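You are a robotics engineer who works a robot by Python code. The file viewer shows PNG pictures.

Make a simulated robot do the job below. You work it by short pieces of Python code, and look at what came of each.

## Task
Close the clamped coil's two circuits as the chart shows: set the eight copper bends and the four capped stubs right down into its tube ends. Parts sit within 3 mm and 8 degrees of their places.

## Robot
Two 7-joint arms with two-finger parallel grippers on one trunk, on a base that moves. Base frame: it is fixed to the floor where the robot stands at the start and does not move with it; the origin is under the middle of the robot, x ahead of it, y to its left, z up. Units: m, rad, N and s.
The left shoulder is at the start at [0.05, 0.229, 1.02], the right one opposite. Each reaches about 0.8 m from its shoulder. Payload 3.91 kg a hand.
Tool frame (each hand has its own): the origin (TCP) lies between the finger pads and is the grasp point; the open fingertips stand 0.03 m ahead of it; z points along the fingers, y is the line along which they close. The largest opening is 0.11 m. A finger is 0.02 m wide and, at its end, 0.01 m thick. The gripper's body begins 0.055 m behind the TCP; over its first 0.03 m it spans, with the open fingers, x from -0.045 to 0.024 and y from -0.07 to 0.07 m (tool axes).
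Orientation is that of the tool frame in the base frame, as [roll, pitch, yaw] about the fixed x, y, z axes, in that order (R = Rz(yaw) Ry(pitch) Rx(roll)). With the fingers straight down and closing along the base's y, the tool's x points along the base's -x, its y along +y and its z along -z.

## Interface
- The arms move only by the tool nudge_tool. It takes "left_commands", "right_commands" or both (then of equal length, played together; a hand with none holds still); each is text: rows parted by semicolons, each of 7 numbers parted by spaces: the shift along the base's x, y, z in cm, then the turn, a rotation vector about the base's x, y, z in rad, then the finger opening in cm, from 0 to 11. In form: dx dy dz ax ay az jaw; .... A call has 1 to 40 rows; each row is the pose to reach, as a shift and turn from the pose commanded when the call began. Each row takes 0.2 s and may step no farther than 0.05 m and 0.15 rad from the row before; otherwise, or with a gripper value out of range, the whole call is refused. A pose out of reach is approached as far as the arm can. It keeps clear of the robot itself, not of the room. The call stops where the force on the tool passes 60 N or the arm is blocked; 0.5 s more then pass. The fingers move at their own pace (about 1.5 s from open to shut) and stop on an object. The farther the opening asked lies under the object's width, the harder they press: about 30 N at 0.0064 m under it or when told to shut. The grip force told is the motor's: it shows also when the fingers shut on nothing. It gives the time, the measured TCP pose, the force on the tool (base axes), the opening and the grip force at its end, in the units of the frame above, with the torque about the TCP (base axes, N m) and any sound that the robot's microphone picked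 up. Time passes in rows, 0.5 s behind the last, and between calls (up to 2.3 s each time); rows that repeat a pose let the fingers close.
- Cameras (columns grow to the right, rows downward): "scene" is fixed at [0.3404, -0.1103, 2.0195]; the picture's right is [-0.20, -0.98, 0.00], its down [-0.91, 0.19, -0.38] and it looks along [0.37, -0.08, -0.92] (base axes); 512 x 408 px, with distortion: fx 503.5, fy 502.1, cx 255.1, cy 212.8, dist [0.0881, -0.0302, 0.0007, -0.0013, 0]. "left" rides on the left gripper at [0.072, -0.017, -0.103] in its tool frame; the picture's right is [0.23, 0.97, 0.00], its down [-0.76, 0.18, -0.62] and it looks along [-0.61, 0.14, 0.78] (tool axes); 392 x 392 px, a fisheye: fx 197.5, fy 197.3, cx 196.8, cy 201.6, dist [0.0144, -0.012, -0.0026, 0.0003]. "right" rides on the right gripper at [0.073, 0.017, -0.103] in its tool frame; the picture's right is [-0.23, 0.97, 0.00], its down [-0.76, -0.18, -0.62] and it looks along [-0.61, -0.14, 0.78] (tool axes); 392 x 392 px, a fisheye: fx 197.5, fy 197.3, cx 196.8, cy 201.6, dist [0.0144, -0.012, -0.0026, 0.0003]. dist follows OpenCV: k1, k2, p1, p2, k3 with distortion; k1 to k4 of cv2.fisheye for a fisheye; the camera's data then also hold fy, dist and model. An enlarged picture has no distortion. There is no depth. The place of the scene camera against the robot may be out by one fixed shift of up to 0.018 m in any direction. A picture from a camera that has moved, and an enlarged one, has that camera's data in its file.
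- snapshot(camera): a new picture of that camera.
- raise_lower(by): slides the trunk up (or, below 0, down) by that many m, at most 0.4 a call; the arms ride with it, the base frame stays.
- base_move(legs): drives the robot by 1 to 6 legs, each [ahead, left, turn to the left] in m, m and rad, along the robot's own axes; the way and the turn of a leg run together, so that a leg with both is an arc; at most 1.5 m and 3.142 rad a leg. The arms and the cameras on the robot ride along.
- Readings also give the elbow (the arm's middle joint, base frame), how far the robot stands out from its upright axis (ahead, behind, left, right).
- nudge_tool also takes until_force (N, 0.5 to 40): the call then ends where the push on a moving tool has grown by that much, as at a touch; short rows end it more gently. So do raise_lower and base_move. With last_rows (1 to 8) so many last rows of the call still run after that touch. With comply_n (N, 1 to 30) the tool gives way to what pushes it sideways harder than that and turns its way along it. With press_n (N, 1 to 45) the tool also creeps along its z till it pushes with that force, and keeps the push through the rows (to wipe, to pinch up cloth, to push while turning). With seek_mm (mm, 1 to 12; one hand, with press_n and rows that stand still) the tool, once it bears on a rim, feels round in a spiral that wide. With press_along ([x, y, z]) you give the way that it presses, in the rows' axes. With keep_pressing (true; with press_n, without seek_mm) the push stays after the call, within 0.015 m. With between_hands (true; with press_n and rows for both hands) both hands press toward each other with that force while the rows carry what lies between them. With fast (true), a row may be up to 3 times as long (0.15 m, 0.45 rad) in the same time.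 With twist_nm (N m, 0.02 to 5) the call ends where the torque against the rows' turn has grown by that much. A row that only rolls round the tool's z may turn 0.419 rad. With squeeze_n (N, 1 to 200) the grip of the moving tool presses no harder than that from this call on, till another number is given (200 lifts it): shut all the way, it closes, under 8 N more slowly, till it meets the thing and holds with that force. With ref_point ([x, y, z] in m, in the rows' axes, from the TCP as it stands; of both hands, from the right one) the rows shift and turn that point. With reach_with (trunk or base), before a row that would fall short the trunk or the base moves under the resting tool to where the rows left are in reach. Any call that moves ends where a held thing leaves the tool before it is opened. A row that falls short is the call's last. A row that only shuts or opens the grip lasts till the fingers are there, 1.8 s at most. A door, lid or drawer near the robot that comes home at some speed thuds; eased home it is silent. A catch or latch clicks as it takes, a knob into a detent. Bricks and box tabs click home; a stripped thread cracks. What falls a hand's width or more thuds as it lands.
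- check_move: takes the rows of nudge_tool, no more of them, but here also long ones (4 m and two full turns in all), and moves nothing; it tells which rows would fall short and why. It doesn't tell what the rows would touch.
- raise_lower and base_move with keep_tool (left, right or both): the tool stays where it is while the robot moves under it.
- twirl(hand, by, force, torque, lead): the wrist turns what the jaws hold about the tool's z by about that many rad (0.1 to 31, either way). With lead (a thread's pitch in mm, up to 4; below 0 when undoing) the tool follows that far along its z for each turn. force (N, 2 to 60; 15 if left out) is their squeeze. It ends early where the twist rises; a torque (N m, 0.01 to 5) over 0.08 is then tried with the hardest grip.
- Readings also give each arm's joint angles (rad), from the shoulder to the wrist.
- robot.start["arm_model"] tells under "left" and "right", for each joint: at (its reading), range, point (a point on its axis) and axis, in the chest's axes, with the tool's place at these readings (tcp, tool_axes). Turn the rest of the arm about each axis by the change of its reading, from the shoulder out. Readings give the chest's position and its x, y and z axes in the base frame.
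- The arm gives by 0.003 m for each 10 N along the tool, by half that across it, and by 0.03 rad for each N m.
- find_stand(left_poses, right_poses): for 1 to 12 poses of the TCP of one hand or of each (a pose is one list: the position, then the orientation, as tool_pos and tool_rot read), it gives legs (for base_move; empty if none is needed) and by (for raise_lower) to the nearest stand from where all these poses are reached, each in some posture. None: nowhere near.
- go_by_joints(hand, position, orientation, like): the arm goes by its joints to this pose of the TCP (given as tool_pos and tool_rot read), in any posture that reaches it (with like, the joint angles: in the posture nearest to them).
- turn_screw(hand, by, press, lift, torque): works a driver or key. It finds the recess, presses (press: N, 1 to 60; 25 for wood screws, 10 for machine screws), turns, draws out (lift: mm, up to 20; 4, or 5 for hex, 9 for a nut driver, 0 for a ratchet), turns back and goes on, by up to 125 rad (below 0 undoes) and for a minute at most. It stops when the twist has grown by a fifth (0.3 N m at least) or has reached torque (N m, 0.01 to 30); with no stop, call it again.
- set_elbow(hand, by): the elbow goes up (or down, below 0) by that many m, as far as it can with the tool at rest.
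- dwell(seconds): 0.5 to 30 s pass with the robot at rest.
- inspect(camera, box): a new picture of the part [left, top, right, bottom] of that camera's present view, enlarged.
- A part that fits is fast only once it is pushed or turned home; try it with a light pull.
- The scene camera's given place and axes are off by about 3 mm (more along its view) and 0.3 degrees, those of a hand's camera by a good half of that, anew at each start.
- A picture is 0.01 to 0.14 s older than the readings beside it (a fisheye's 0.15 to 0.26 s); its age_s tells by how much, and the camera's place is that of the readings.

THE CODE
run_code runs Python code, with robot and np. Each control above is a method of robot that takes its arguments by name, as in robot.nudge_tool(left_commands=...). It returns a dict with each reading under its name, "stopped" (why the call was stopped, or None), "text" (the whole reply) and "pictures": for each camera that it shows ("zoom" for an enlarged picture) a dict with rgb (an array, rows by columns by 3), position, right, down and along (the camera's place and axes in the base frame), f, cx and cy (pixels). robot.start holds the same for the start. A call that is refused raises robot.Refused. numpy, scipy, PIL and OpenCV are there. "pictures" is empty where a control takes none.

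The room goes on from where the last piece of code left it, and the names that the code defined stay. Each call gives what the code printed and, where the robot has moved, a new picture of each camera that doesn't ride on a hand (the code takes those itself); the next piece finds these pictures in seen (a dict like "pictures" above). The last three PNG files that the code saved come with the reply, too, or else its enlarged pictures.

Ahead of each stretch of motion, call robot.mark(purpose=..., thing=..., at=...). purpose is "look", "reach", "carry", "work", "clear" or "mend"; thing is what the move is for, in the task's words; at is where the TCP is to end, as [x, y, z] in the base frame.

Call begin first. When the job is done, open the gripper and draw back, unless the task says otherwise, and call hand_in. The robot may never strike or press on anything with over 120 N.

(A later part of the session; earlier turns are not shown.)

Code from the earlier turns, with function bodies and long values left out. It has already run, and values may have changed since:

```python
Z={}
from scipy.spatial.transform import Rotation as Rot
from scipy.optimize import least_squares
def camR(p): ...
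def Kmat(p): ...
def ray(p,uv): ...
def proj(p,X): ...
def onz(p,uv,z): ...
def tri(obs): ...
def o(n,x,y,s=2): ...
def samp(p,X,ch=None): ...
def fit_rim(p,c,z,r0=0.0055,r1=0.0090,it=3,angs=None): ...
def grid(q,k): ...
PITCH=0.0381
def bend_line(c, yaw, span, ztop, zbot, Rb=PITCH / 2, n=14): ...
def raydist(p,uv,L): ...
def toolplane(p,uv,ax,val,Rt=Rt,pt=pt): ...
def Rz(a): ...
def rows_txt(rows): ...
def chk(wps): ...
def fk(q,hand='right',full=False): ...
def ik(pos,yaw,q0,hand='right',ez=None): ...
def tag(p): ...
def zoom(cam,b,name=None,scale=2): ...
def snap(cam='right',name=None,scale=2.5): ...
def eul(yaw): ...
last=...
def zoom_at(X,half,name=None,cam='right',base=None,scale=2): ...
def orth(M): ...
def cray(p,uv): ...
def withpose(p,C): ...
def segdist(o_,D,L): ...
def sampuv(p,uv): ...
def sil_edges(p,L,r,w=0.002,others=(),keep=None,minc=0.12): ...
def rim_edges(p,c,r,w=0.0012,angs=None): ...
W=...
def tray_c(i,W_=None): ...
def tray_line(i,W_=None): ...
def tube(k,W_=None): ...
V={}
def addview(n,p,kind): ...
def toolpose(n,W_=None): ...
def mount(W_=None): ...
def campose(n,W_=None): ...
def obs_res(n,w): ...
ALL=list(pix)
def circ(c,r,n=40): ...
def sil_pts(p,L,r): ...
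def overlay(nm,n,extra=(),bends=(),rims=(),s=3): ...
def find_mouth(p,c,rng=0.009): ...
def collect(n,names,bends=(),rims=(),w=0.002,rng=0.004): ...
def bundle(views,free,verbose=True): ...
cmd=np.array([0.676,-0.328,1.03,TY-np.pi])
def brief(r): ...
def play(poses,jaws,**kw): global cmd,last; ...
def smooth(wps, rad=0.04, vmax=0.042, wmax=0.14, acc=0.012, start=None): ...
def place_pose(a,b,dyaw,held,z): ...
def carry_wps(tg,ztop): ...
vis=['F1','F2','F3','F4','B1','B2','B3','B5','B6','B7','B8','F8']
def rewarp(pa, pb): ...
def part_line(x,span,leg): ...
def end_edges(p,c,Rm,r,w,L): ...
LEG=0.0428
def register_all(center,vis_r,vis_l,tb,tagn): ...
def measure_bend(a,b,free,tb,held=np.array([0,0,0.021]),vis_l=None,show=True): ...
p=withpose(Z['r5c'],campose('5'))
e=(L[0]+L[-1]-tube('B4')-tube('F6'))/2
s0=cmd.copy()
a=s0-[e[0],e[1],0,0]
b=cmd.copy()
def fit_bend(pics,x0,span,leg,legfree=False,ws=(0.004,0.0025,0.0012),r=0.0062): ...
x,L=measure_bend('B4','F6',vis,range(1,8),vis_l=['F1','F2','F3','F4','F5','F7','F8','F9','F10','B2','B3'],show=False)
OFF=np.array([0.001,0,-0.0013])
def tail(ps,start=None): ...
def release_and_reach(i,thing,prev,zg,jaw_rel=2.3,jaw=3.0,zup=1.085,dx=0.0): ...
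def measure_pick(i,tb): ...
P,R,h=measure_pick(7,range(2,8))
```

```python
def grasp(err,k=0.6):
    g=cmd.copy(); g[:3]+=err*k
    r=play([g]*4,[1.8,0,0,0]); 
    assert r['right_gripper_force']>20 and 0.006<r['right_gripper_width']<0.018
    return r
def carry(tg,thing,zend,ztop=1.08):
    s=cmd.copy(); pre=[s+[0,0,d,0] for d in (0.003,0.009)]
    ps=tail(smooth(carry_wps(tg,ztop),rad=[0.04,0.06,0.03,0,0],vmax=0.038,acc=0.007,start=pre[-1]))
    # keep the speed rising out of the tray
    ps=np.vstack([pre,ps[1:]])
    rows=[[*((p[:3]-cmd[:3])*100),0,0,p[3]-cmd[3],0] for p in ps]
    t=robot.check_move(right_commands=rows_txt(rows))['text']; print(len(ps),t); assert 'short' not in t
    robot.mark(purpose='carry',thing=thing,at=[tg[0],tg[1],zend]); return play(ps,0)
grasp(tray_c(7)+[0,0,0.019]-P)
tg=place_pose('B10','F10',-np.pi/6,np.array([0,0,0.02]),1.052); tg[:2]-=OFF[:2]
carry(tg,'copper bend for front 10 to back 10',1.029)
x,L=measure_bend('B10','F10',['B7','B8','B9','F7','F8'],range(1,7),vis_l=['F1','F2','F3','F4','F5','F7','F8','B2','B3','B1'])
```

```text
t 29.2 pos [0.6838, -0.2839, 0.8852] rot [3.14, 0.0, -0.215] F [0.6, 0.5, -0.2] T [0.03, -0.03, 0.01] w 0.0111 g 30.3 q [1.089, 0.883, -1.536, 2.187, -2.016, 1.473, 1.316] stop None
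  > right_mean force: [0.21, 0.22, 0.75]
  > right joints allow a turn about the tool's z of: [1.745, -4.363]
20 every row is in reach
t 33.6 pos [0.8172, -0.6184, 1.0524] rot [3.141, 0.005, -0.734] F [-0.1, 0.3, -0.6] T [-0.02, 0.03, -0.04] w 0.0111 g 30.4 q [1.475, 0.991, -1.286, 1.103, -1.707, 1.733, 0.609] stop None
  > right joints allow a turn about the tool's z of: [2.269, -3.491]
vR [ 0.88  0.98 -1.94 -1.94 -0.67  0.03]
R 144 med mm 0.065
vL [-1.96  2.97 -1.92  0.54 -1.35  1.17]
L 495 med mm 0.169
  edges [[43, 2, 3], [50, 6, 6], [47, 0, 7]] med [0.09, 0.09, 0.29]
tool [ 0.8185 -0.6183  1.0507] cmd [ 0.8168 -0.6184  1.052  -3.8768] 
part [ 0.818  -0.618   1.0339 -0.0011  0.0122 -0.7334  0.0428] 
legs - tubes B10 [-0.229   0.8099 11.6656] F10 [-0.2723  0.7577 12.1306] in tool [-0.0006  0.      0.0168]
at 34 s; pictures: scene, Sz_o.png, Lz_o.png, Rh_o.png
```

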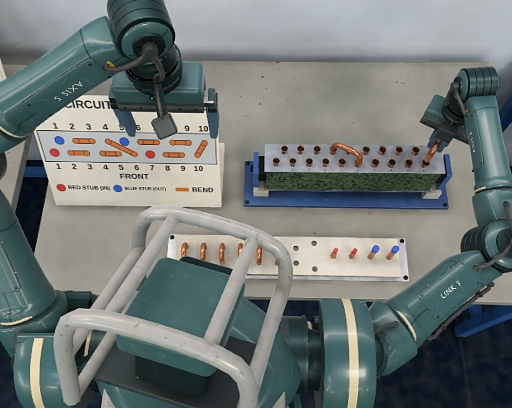

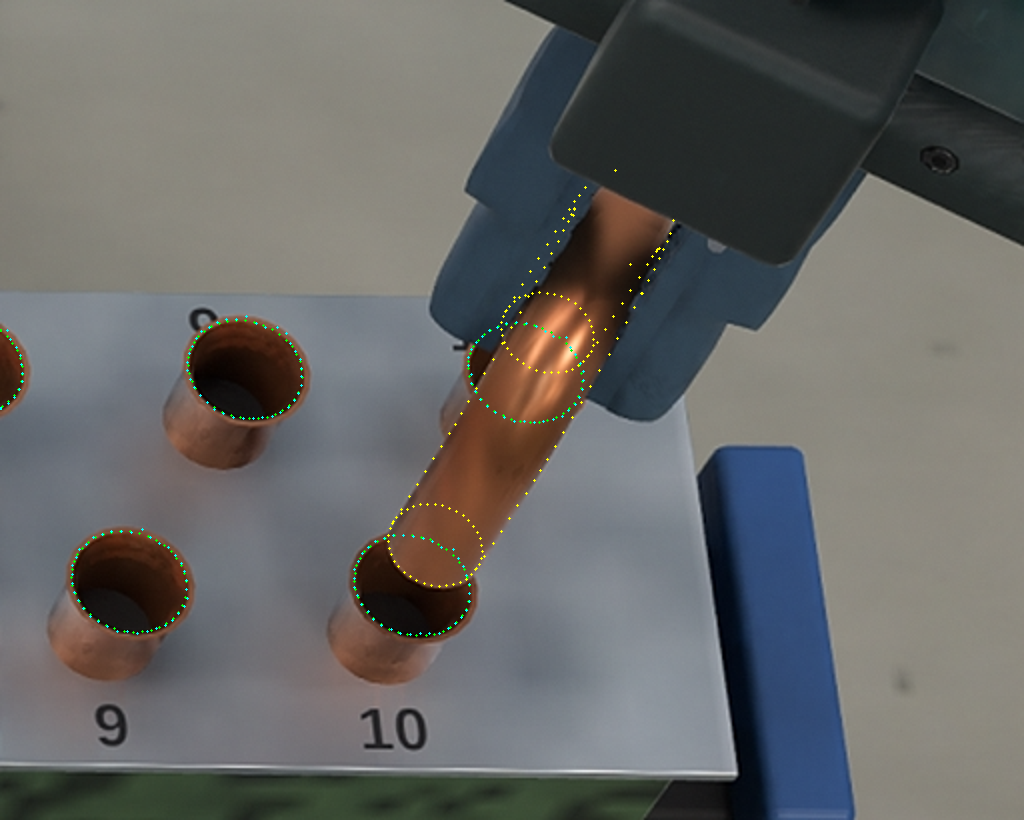

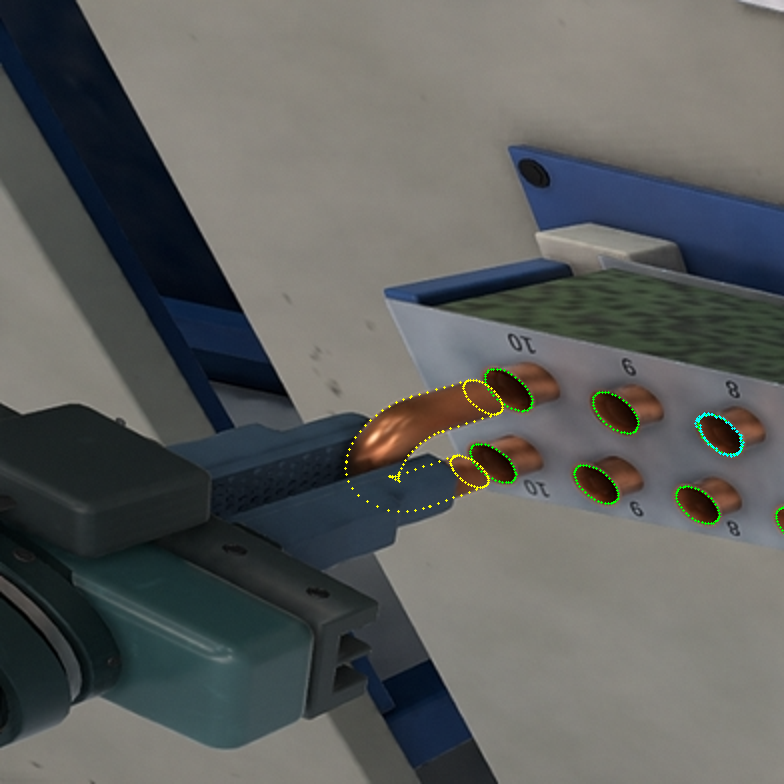

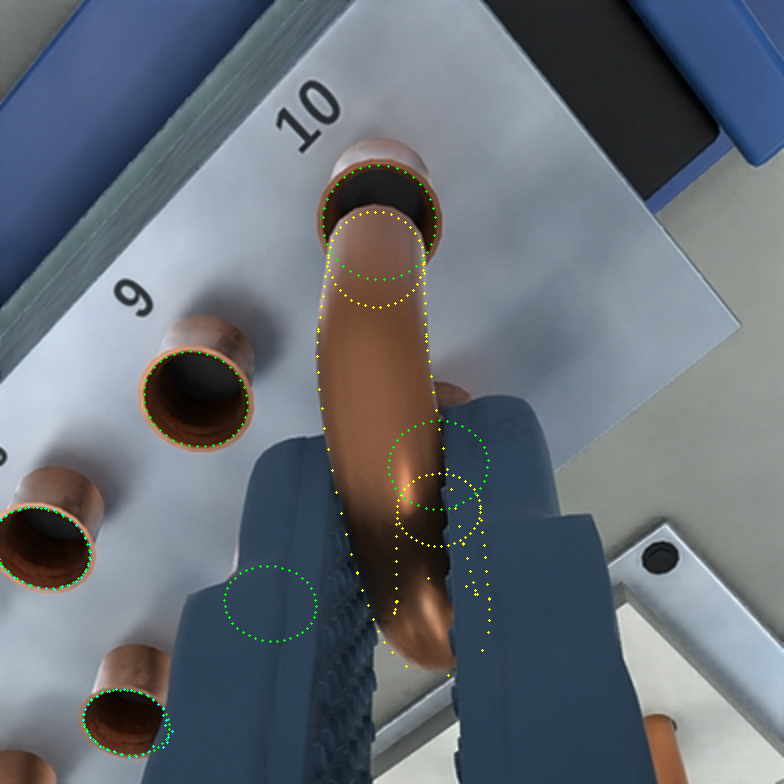

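```python
collect('R',['R0','R1','R2','R5','Rh'],(),['B7','B8','B9','F7'],0.0015,0.002); bundle(['R'],[])
collect('L',['La','Lb','Lz','Lt'],range(1,7),['F1','F2','F3','F4','F5','F7','F8','F9','B2','B3','B1','B8','B9'],0.0015,0.002); bundle(['L'],[])
pics=[withpose(Z['Sz'],campose('s')),withpose(Z['Lz'],campose('L')),withpose(Z['Rh'],campose('R'))]; P,R=toolpose('R')
for sel in ([0,1,2],[0,1,2,2],[1,2],[0,2]):
    x=fit_bend([pics[i] for i in sel],np.r_[P+R@[0,0,0.019],0,0,np.arctan2(R[1,0],R[0,0])],PITCH,LEG,legfree=True); L,Rm=part_line(x,PITCH,x[6])
    print(sel,x,(L[-1]-tube('B10'))*1000,(L[0]-tube('F10'))*1000,R.T@(x[:3]-P))
```

```text
vR [ 0.82  1.04 -1.95 -2.15 -0.71 -0.4 ]
R 144 med mm 0.053
vL [-0.8   2.36 -1.51  1.57  0.61  0.97]
L 710 med mm 0.201
  edges [[43, 2, 3], [50, 6, 6], [46, 0, 7]] med [0.24, 0.09, 0.18]
[0, 1, 2] [ 0.8182 -0.6181  1.0337 -0.0096  0.0047 -0.7346  0.0434] [-0.0711  0.2142 11.0123] [-0.0854  0.202  11.1904] [-0.0003 -0.      0.017 ]
  edges [[42, 2, 3], [50, 6, 6], [45, 0, 7], [45, 0, 7]] med [0.21, 0.11, 0.15, 0.15]
[0, 1, 2, 2] [ 0.8183 -0.6183  1.0335 -0.0061  0.01   -0.731   0.0434] [ 0.0533  0.3017 10.6855] [-0.0527  0.1854 11.0683] [-0.0001  0.0001  0.0171]
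  edges [[50, 6, 6], [45, 0, 7]] med [0.08, 0.15]
[1, 2] [ 0.8183 -0.6183  1.0335 -0.0095  0.0077 -0.7296  0.0432] [ 0.0301  0.116  10.9379] [-0.1131 -0.0408 11.2313] [-0.0001  0.0001  0.0171]
  edges [[63, 3, 1], [38, 0, 0]] med [0.33, 0.18]
[0, 2] [ 0.8181 -0.6176  1.0327 -0.0309 -0.0449 -0.7395  0.0499] [ 0.7993 -1.8272  4.5933] [ 0.9191 -1.748   2.8841] [-0.0007 -0.0003  0.0179]
at 34 s; pictures: none, as the robot has not moved
```

```python
LEG=0.043
def insert(e,thing,dyaw=0.0,pre=0.0045):
    global cmd
    s=cmd.copy(); a=s-[e[0],e[1],0,-dyaw]; D=e[2]+0.014
    robot.mark(purpose='work',thing=thing,at=[a[0],a[1],a[2]-D])
    n=int(np.ceil(D/0.0042)); ds=list(np.linspace(0,D,n+1)[1:])+[D+pre*0.55,D+pre*0.9,D+pre]
    z0=last['right_tool_pos'][2]
    r=play([a-[0,0,d,0] for d in ds],0,until_force=15)
    print('went',round((z0-r['right_tool_pos'][2])*1000,1),'of',round(D*1000,1))
    if r['stopped']: cmd=np.r_[r['right_tool_pos'],a[3]]; print('STOPPED: cmd reset')
    return r
insert(np.array([0,0.0003,0.011]),'copper bend for front 10 to back 10')
x,L=measure_bend('B10','F10',['B7','B8','B9','F7'],range(1,7),held=np.array([0,0,0.017]),vis_l=['F1','F2','F3','F4','F5','F7','F8','F9','B2','B3','B1','B8'])
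```

```text
t 35.6 pos [0.8166, -0.6185, 1.0271] rot [3.14, -0.002, -0.739] F [-0.3, -3.5, 8.4] T [-0.02, 0.14, 0.04] w 0.0111 g 30.2 q [1.424, 0.998, -1.293, 1.119, -1.714, 1.674, 0.618] stop None
  > right joints allow a turn about the tool's z of: [2.269, -3.491]
went 25.3 of 25.0
vR [ 1.46  0.5  -0.93 -0.76 -0.08 -0.05]
R 72 med mm 0.055
vL [-0.05  1.57 -0.93 -1.46  1.09  1.9 ]
L 619 med mm 0.194
  edges [[49, 0, 0], [31, 0, 0], [32, 0, 0]] med [0.26, 0.07, 0.13]
tool [ 0.8181 -0.6181  1.0258] cmd [ 0.8168 -0.6187  1.0225 -3.8768] 
part [ 0.818  -0.618   1.0081 -0.0201 -0.0004 -0.7374  0.043 ] 
legs - tubes B10 [ -0.3707  -0.2342 -14.1224] F10 [ -0.3123  -0.1697 -14.139 ] in tool [-0.0002 -0.0002  0.0178]
at 36 s; pictures: scene, Sz_o.png, Lz_o.png, Rh_o.png
```

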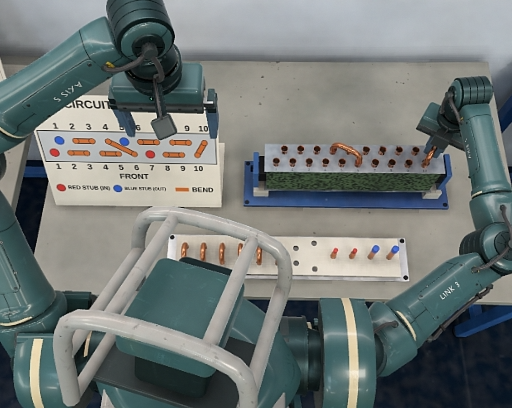

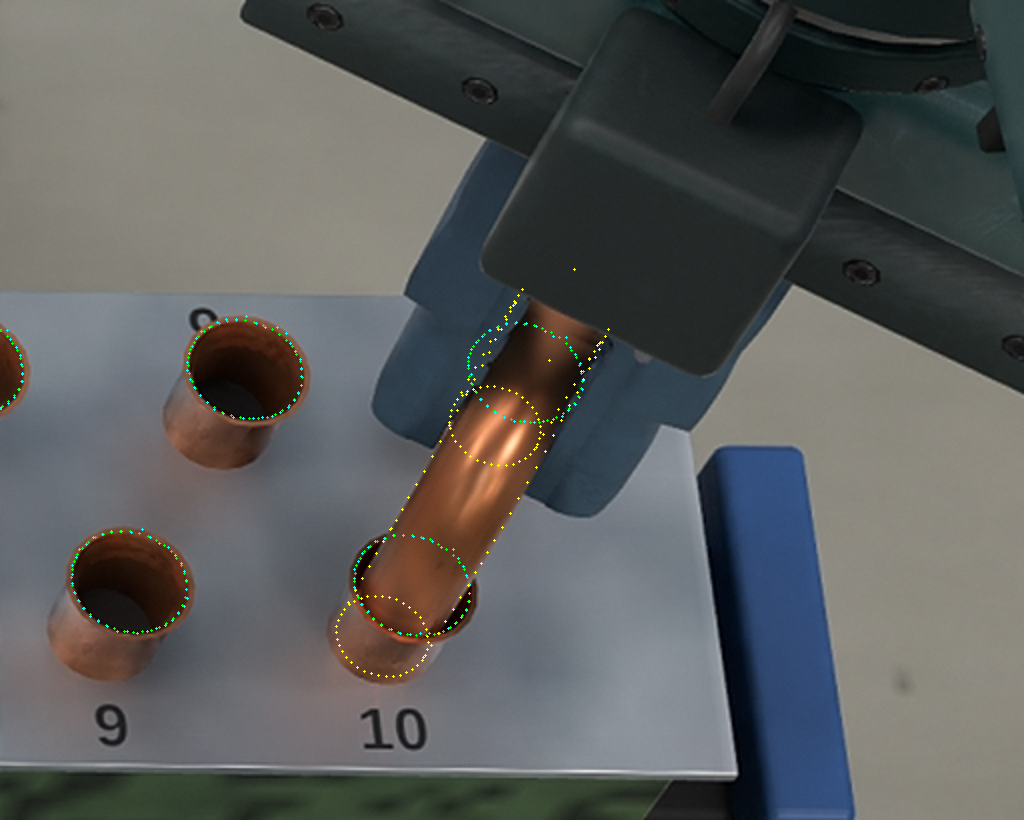

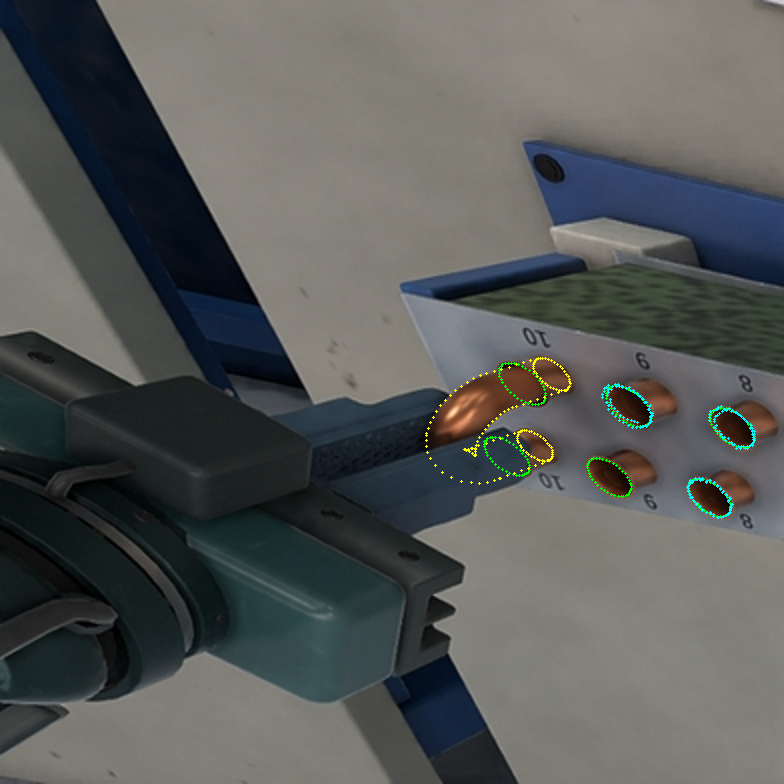

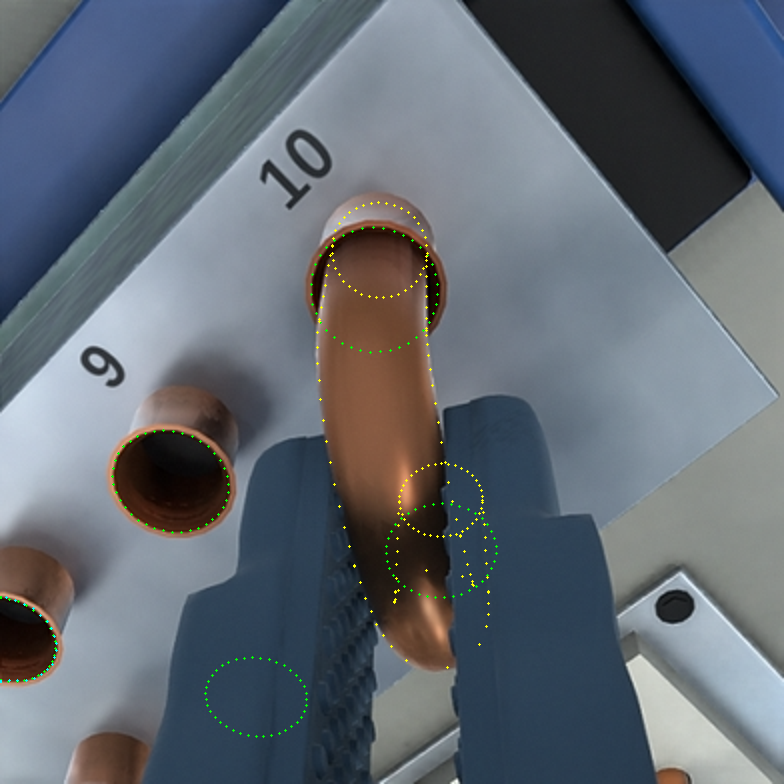

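```python
release_and_reach(6,'copper bend for back 8 to back 9','copper bend for front 10 to back 10',0.019)
P,R,h=measure_pick(6,range(1,7))
```

```text
t 37.1 pos [0.8165, -0.6192, 1.0244] rot [3.139, -0.002, -0.736] F [-0.3, -0.1, -0.4] T [-0.01, 0.0, 0.03] w 0.0233 g 0.0 q [1.419, 1.002, -1.293, 1.122, -1.712, 1.67, 0.618] stop None
  > right joints allow a turn about the tool's z of: [2.269, -3.491]
20 every row is in reach
t 41.4 pos [0.6937, -0.2396, 0.8855] rot [3.139, 0.001, -0.216] F [0.1, -0.1, 0.3] T [0.0, -0.04, 0.02] w 0.0298 g 0.2 q [1.115, 0.726, -1.552, 2.155, -2.011, 1.525, 1.431] stop None
  > right joints allow a turn about the tool's z of: [1.92, -4.538]
vR [-0.58  0.24 -1.05 -1.35  0.43 -0.83]
R 119 med mm 0.102
tool [ 0.6929 -0.2392  0.8846] [ 3.1382  0.0003 -0.2187] tool-cmd [-0.1796  0.9252 -0.673 ] bend in tool [ 1.3589  0.5803 19.6286]
at 41 s; pictures: scene, R1.png, R2.png, Rh_o.png
```

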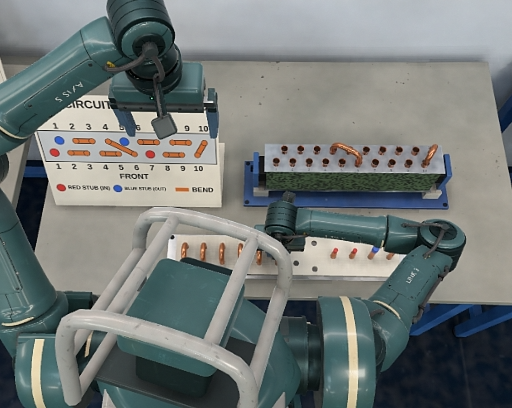

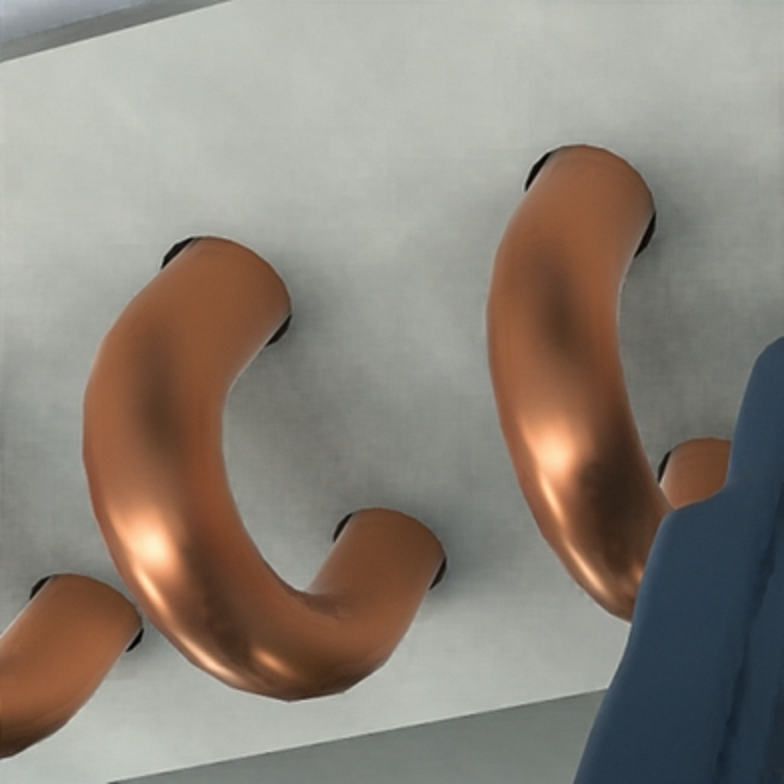

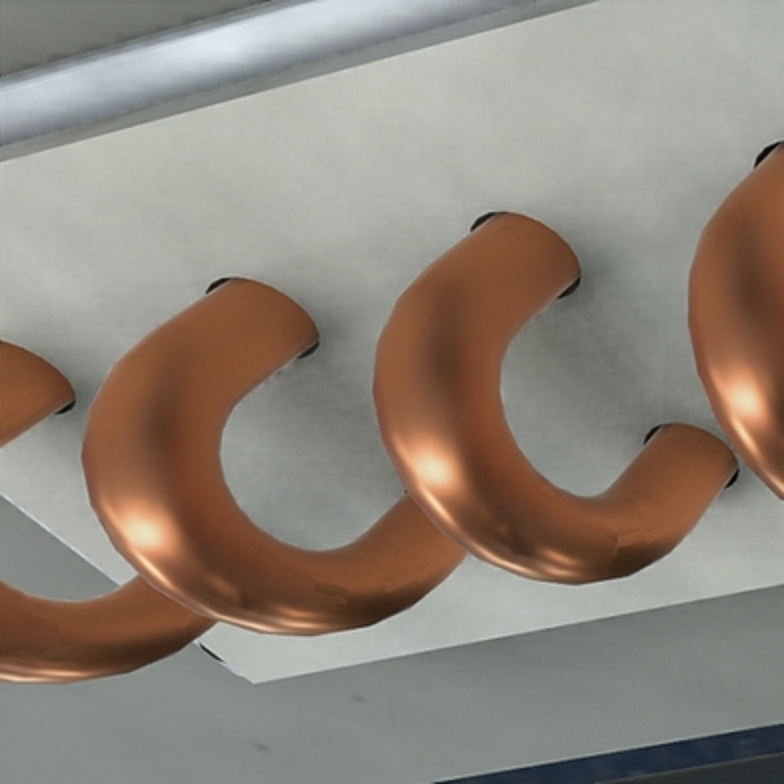

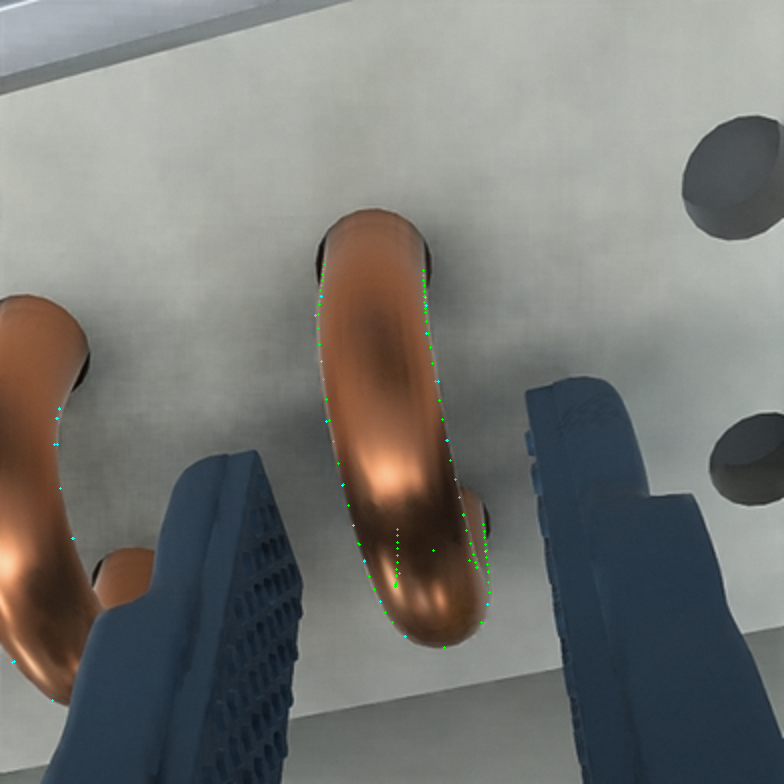

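```python
def collect(n,names,bends=(),rims=(),w=0.002,rng=0.004):
    V[n]['obs']=[]
    for nm in names:
        p=withpose(Z[nm],campose(n))
        for i in bends:
            L=tray_line(i); uv=sil_edges(p,L,W['dim'][1],w,[tray_line(j) for j in bends if abs(j-i)==1],keep=L[:,2]>L[0,2]+0.006)[::3 if len(bends)>3 else 1]
            if len(uv)>3: V[n]['obs'].append(('bend',i,cray(p,uv)))
        for k in rims:
            c=tube(k); u,v=proj(p,c)[0]; H,Wd=p['rgb'].shape[:2]; rp=p['f']*0.0085/((c-p['position'])@p['along'])
            if rp<0 or not(rp<u<Wd-rp and rp<v<H-rp): continue
            c=find_mouth(p,c,rng); c2,r2,_=fit_rim(p,c,c[2],0.0062,0.0088); uv=rim_edges(p,[*c2,c[2]],r2,0.0008)
            if len(uv)<26 or not 0.0072<r2<0.0082: continue
            e=abs(np.linalg.norm(onz(p,uv,c[2])[:,:2]-c2,axis=1)-r2)
            I=samp(p,circ([*c2,c[2]],r2+0.0002)); cu=np.nanmean((I[:,0]-I[:,2])/(I[:,0]+I[:,2]+10)>0.13)
            if (e<0.00035).sum()>=26 and cu>0.85: V[n]['obs'].append(('rim',k,cray(p,uv)))
used={'B4','F6','B10','F10'}
def freet(*ex): return [k for k in ALL if k not in used and k not in ex]
HZ=np.array([0,0,0.018])
grasp(tray_c(6)+[0,0,0.020]-P)
tg=place_pose('B8','B9',np.pi/2,HZ,1.048); tg[:2]-=OFF[:2]
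carry(tg,'copper bend for back 8 to back 9',1.028,ztop=1.085)
x,L=measure_bend('B8','B9',freet('B8','B9'),range(1,6),held=HZ)
```

```text
t 42.8 pos [0.6934, -0.2414, 0.8862] rot [3.139, 0.001, -0.216] F [0.7, 0.0, 0.9] T [0.0, 0.04, 0.0] w 0.0112 g 29.6 q [1.115, 0.724, -1.55, 2.152, -2.009, 1.525, 1.429] stop None
  > right_mean force: [-0.07, 0.47, 0.36]
  > right joints allow a turn about the tool's z of: [1.92, -4.538]
22 every row is in reach
t 47.6 pos [0.8427, -0.5756, 1.0487] rot [3.14, -0.002, 1.355] F [0.0, 0.6, 0.2] T [0.01, -0.01, 0.03] w 0.0112 g 30.0 q [1.466, 0.918, -1.286, 1.148, -1.71, 1.724, -1.367] stop None
  > right joints allow a turn about the tool's z of: [4.363, -1.571]
vR [ 1.77  0.96 -1.92 -0.07 -0.76  0.11]
R 252 med mm 0.032
vL [-0.47  2.   -2.33  0.29 -0.64  2.41]
L 376 med mm 0.125
  edges [[45, 4, 2], [46, 2, 2], [41, 0, 0]] med [0.09, 0.09, 0.13]
tool [ 0.8448 -0.5745  1.0473] cmd [ 0.8429 -0.5753  1.048  -1.7824] 
part [ 0.8448 -0.5742  1.0278 -0.01   -0.0182  1.3605  0.043 ] 
legs - tubes B8 [1.4465 1.8492 5.9466] B9 [1.5002 1.8442 5.2517] in tool [ 0.0003 -0.      0.0195]
at 48 s; pictures: scene, Sz_o.png, Lz_o.png, Rh_o.png
```

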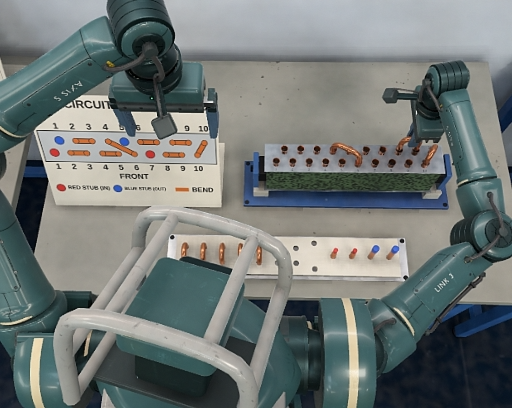

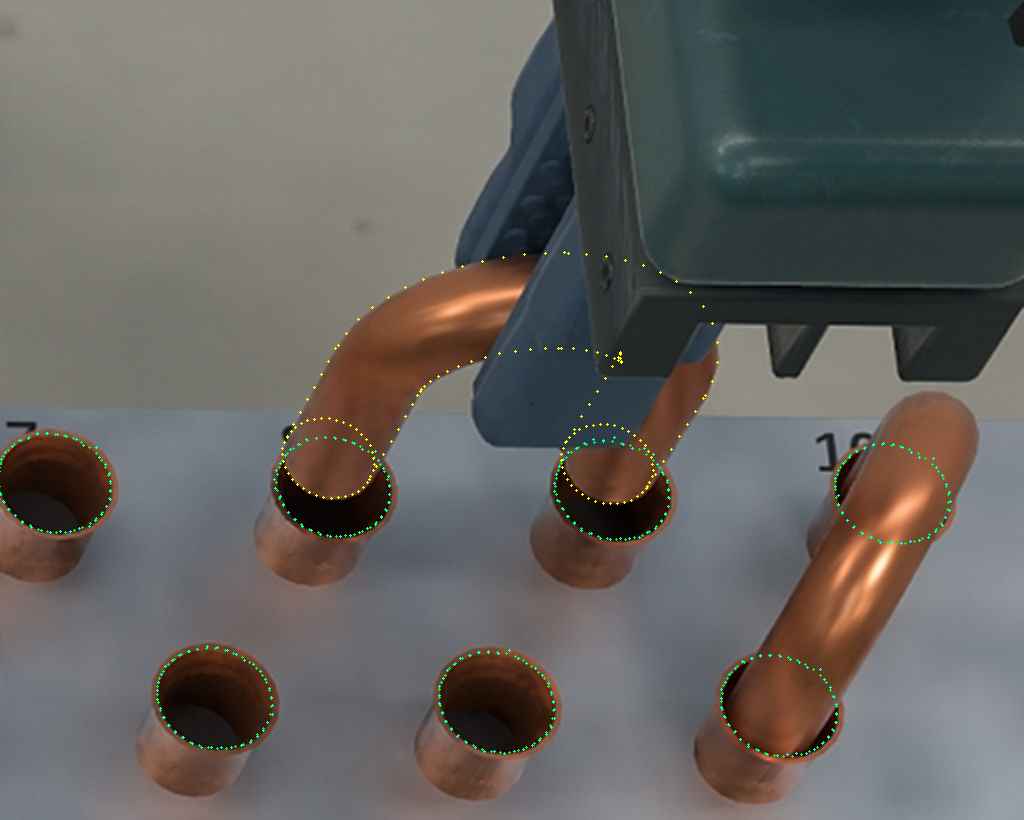

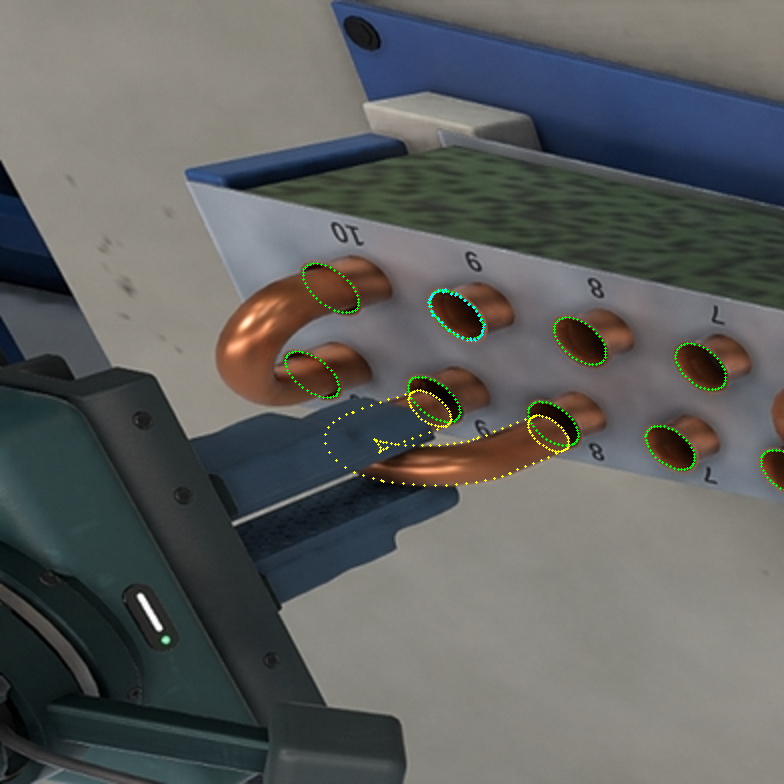

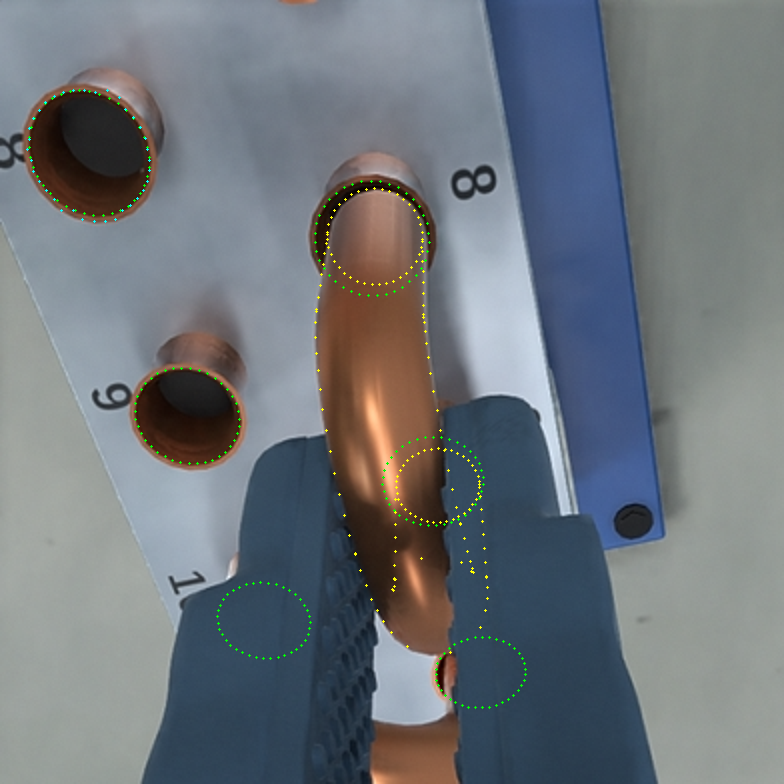

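```python
def insert(e,thing,dyaw=0.0,pre=0.0045):
    global cmd
    s=cmd.copy(); a=s-[e[0],e[1],0,-dyaw]; D=e[2]+0.014
    robot.mark(purpose='work',thing=thing,at=[a[0],a[1],a[2]-D])
    d0=max(e[2]-0.001,0.002); n=int(np.ceil((D-d0)/0.0042)); ds=[d0*0.35]+list(np.linspace(d0,D,n+1))+[D+pre*0.55,D+pre*0.9,D+pre]
    z0=last['right_tool_pos'][2]
    r=play([a-[0,0,d,0] for d in ds],0,until_force=15)
    print('went',round((z0-r['right_tool_pos'][2])*1000,1),'of',round(D*1000,1))
    if r['stopped']: cmd=np.r_[r['right_tool_pos'],a[3]]; print('STOPPED: cmd reset')
    return r
def berr(a,b):
    c=(tube(a)+tube(b))/2; e=(L[0]+L[-1])/2-c; e[:2]=0.7*e[:2]+0.3*(x[:2]-c[:2]); d=tube(a)-tube(b)
    return e,(np.arctan2(d[1],d[0])-x[5]+np.pi)%(2*np.pi)-np.pi
e,dy=berr('B8','B9'); print(e,dy)
insert(e,'copper bend for back 8 to back 9',dy); used|={'B8','B9'}
x,L=measure_bend('B8','B9',freet(),range(1,6),held=HZ)
```

```text
[0.0013 0.0016 0.0056] -0.0013135879057166733
t 49.9 pos [0.841, -0.5776, 1.0291] rot [3.135, -0.002, 1.355] F [-1.0, 1.6, 8.7] T [-0.02, 0.06, 0.01] w 0.0112 g 29.8 q [1.426, 0.927, -1.292, 1.152, -1.717, 1.681, -1.372] stop None
  > right joints allow a turn about the tool's z of: [4.363, -1.571]
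went 19.6 of 19.6
vR [ 1.54  0.2  -2.24 -0.1  -0.78  0.62]
R 250 med mm 0.03
vL [-1.79  2.07 -1.12 -1.42 -0.82  2.58]
L 304 med mm 0.12
  edges [[30, 0, 0], [31, 0, 0], [35, 0, 0]] med [0.08, 0.12, 0.12]
tool [ 0.8431 -0.5763  1.0275] cmd [ 0.8417 -0.577   1.0239 -1.7837] 
part [ 0.8433 -0.5759  1.0081 -0.013  -0.0067  1.357   0.043 ] 
legs - tubes B8 [ -0.0073  -0.4174 -13.9619] B9 [ -0.0875  -0.3992 -14.2177] in tool [0.0004 0.     0.0194]
at 50 s; pictures: scene, Sz_o.png, Lz_o.png, Rh_o.png
```

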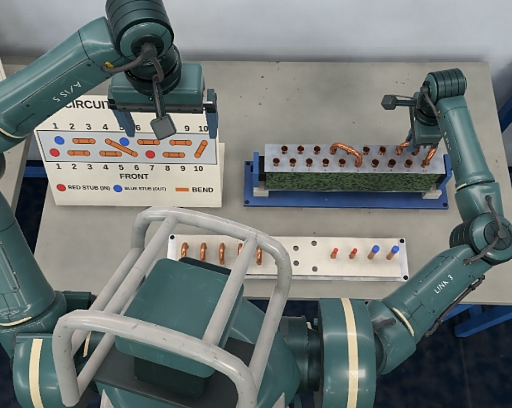

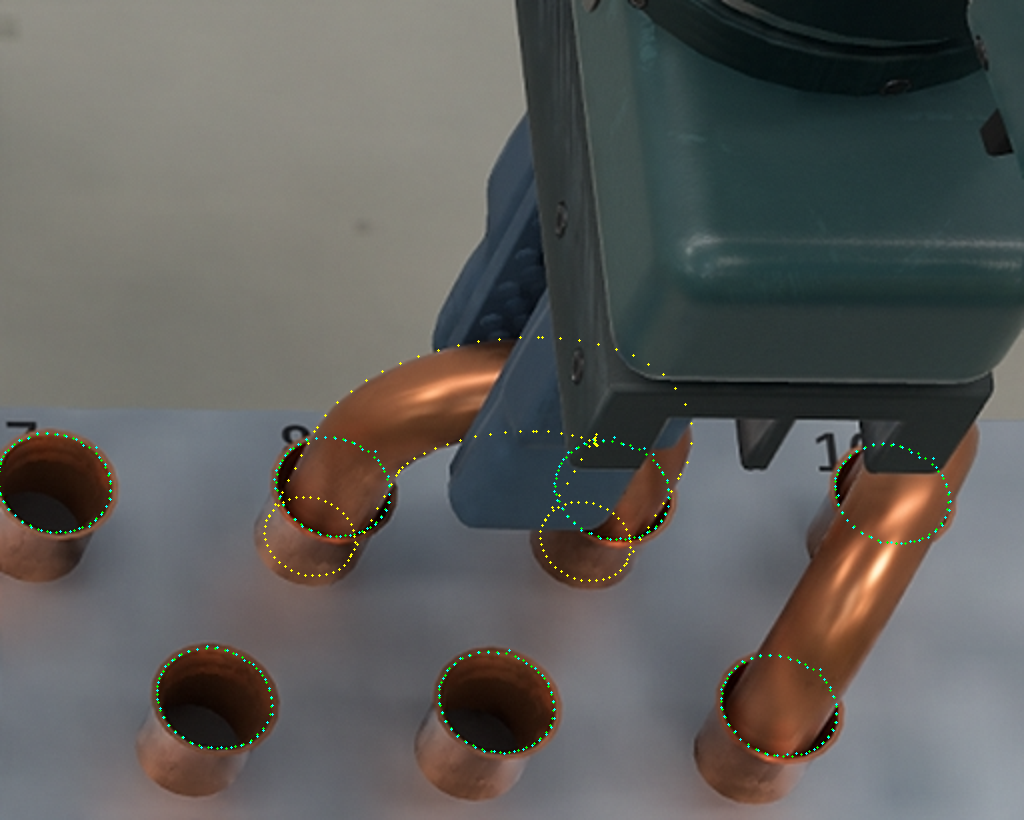

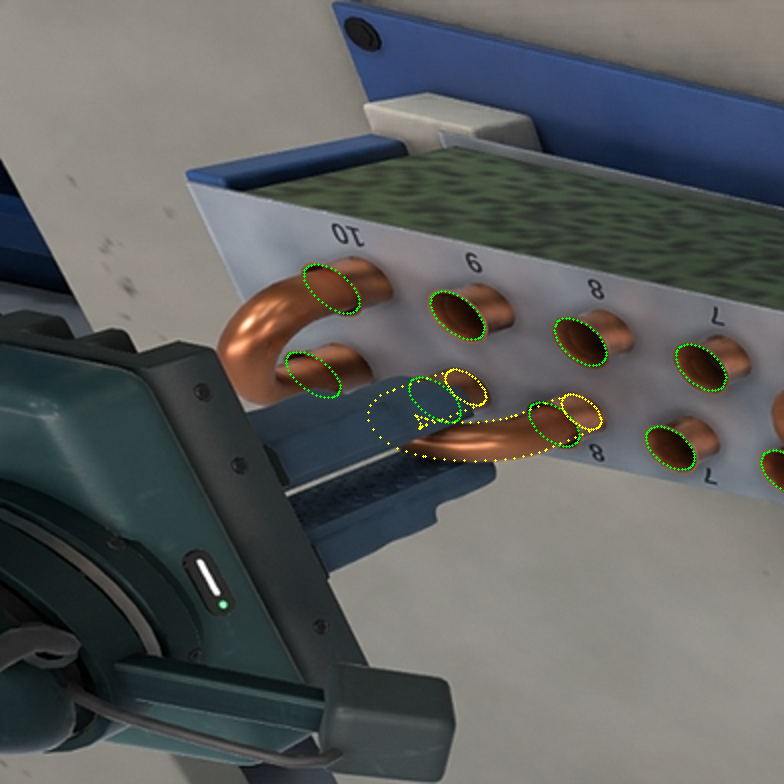

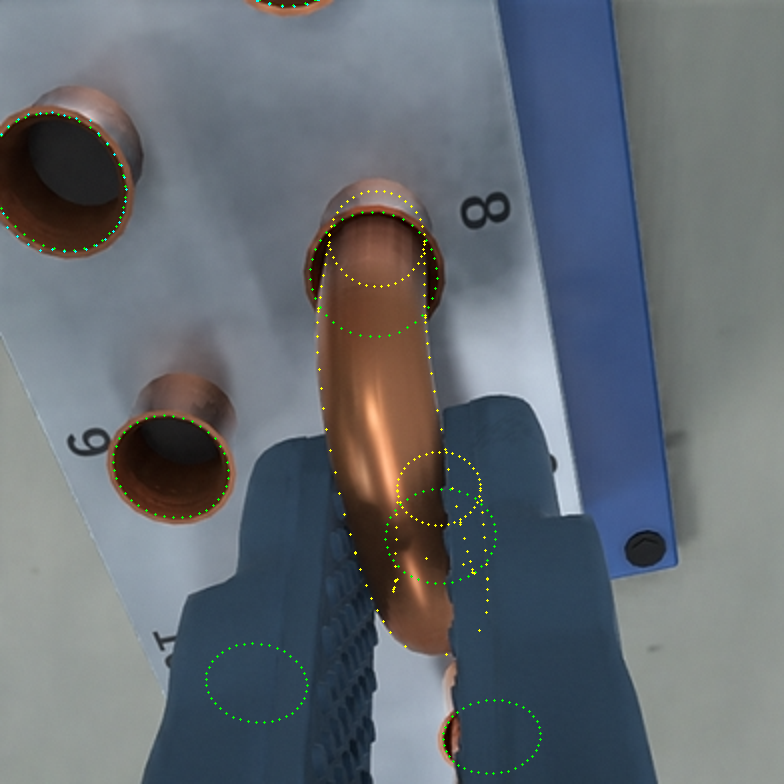

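```python
OFF=np.array([0.0002,0.0007,-0.0007]); OFFC=np.array([0.0016,0.0006]); HZ=np.array([0,0,0.019])
release_and_reach(5,'copper bend for front 8 to front 9','copper bend for back 8 to back 9',0.0195,jaw_rel=2.1)
P,R,h=measure_pick(5,range(1,6))
assert np.abs(h-[0,0,0.02]).max()<0.0035
grasp(tray_c(5)+[0,0,0.020]-P)
tg=place_pose('F8','F9',np.pi/2,HZ,1.049); tg[:2]-=OFFC
carry(tg,'copper bend for front 8 to front 9',1.028,ztop=1.08)
x,L=measure_bend('F8','F9',freet('F8','F9'),range(1,5),held=HZ)
```

```text
t 51.8 pos [0.8415, -0.5773, 1.026] rot [-3.139, -0.005, 1.357] F [-0.8, 0.3, -0.4] T [-0.01, -0.01, 0.02] w 0.0212 g 0.0 q [1.424, 0.922, -1.292, 1.143, -1.714, 1.681, -1.375] stop None
  > right joints allow a turn about the tool's z of: [4.363, -1.571]
20 every row is in reach
t 56.2 pos [0.7045, -0.1961, 0.8845] rot [3.139, 0.0, -0.21] F [-0.4, -0.7, 0.0] T [-0.04, 0.0, 0.02] w 0.0299 g 0.1 q [1.072, 0.571, -1.524, 2.08, -2.049, 1.581, 1.491] stop None
  > right joints allow a turn about the tool's z of: [1.745, -4.712]
vR [ 0.1  -0.64 -1.77 -1.14  0.21 -2.31]
R 110 med mm 0.096
tool [ 0.7033 -0.1971  0.8833] [ 3.1352 -0.003  -0.2134] tool-cmd [-0.1124 -0.2779 -1.8756] bend in tool [ 0.0426 -1.1386 18.3177]
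t 57.3 pos [0.7035, -0.1957, 0.8851] rot [3.139, 0.0, -0.21] F [-0.2, 0.8, -0.3] T [0.02, 0.01, 0.0] w 0.011 g 29.6 q [1.073, 0.571, -1.524, 2.082, -2.047, 1.583, 1.491] stop None
  > right_mean force: [0.2, 0.19, -0.3]
  > right joints allow a turn about the tool's z of: [1.745, -4.712]
22 every row is in reach
t 61.9 pos [0.8136, -0.5505, 1.0488] rot [3.141, 0.006, 1.356] F [0.6, 0.1, -0.2] T [-0.01, 0.0, -0.02] w 0.011 g 29.9 q [1.417, 1.018, -1.244, 1.382, -1.693, 1.751, -1.237] stop None
  > right joints allow a turn about the tool's z of: [4.189, -1.745]
vR [ 0.81  0.65  0.13  0.16 -0.23  1.44]
R 180 med mm 0.034
vL [ 0.36  3.05 -1.34 -1.82  1.53  2.2 ]
L 426 med mm 0.131
  edges [[47, 4, 3], [42, 1, 1], [44, 0, 8]] med [0.18, 0.16, 0.15]
tool [ 0.8148 -0.5497  1.0489] cmd [ 0.8141 -0.5504  1.049  -1.7824] 
part [ 0.8147 -0.5499  1.0287  0.0139 -0.0037  1.3515  0.043 ] 
legs - tubes F8 [-1.3505  0.1164  6.6149] F9 [-1.6401  0.18    6.4731] in tool [-0.0001 -0.      0.0201]
at 62 s; pictures: scene, Sz_o.png, Lz_o.png, Rh_o.png
```

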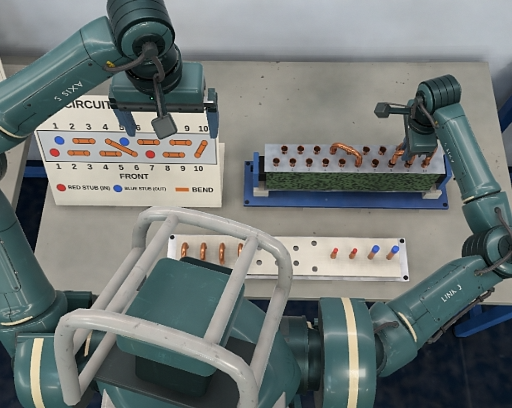

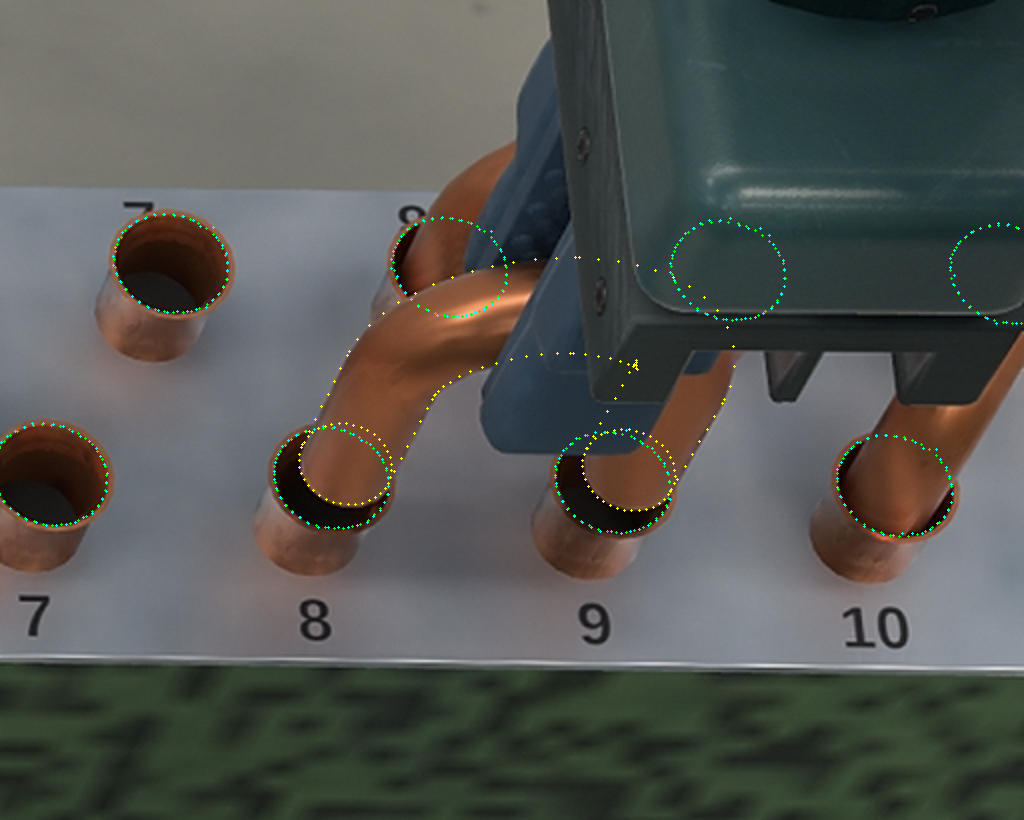

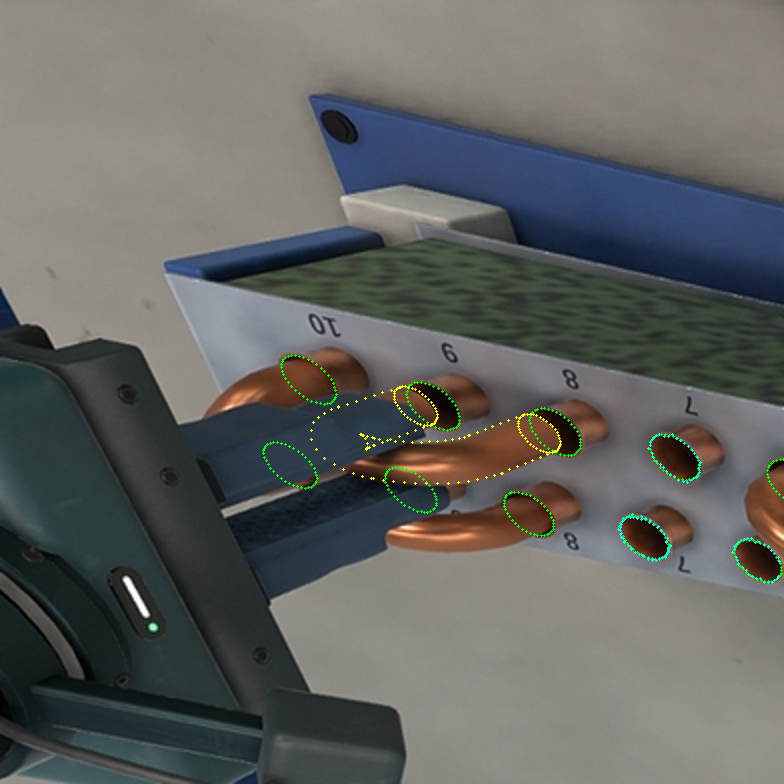

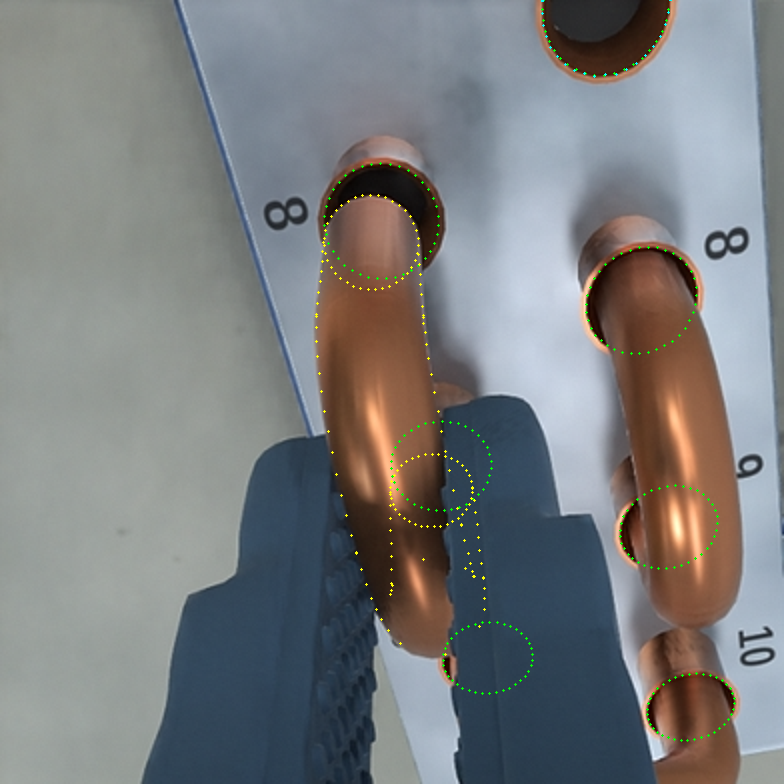

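```python
e,dy=berr('F8','F9'); print(e,dy)
insert(e,'copper bend for front 8 to front 9',dy*0.7); used|={'F8','F9'}
x,L=measure_bend('F8','F9',freet(),range(1,5),held=HZ)
```

```text
[-0.0013  0.0001  0.0065] 0.0077560204417395084
t 64.0 pos [0.8141, -0.5502, 1.0289] rot [-3.141, -0.004, 1.366] F [-3.4, 0.4, 9.2] T [0.01, 0.1, 0.03] w 0.011 g 30.1 q [1.379, 1.014, -1.25, 1.37, -1.698, 1.703, -1.253] stop None
  > right joints allow a turn about the tool's z of: [4.189, -1.745]
went 19.9 of 20.5
vR [ 1.07  0.91 -0.66 -0.05 -0.18  0.05]
R 180 med mm 0.027
vL [-1.9   3.76 -0.62 -3.56 -0.44  3.61]
L 323 med mm 0.13
  edges [[27, 0, 0], [31, 0, 0], [35, 0, 0]] med [0.11, 0.12, 0.1]
tool [ 0.8162 -0.5503  1.0276] cmd [ 0.8154 -0.5504  1.024  -1.7769] 
part [ 0.8163 -0.5501  1.0081  0.0137 -0.0067  1.3628  0.043 ] 
legs - tubes F8 [  0.0104   0.1274 -14.0088] F9 [  0.1403   0.1006 -14.2631] in tool [0.0002 0.     0.0195]
at 64 s; pictures: scene, Sz_o.png, Lz_o.png, Rh_o.png
```

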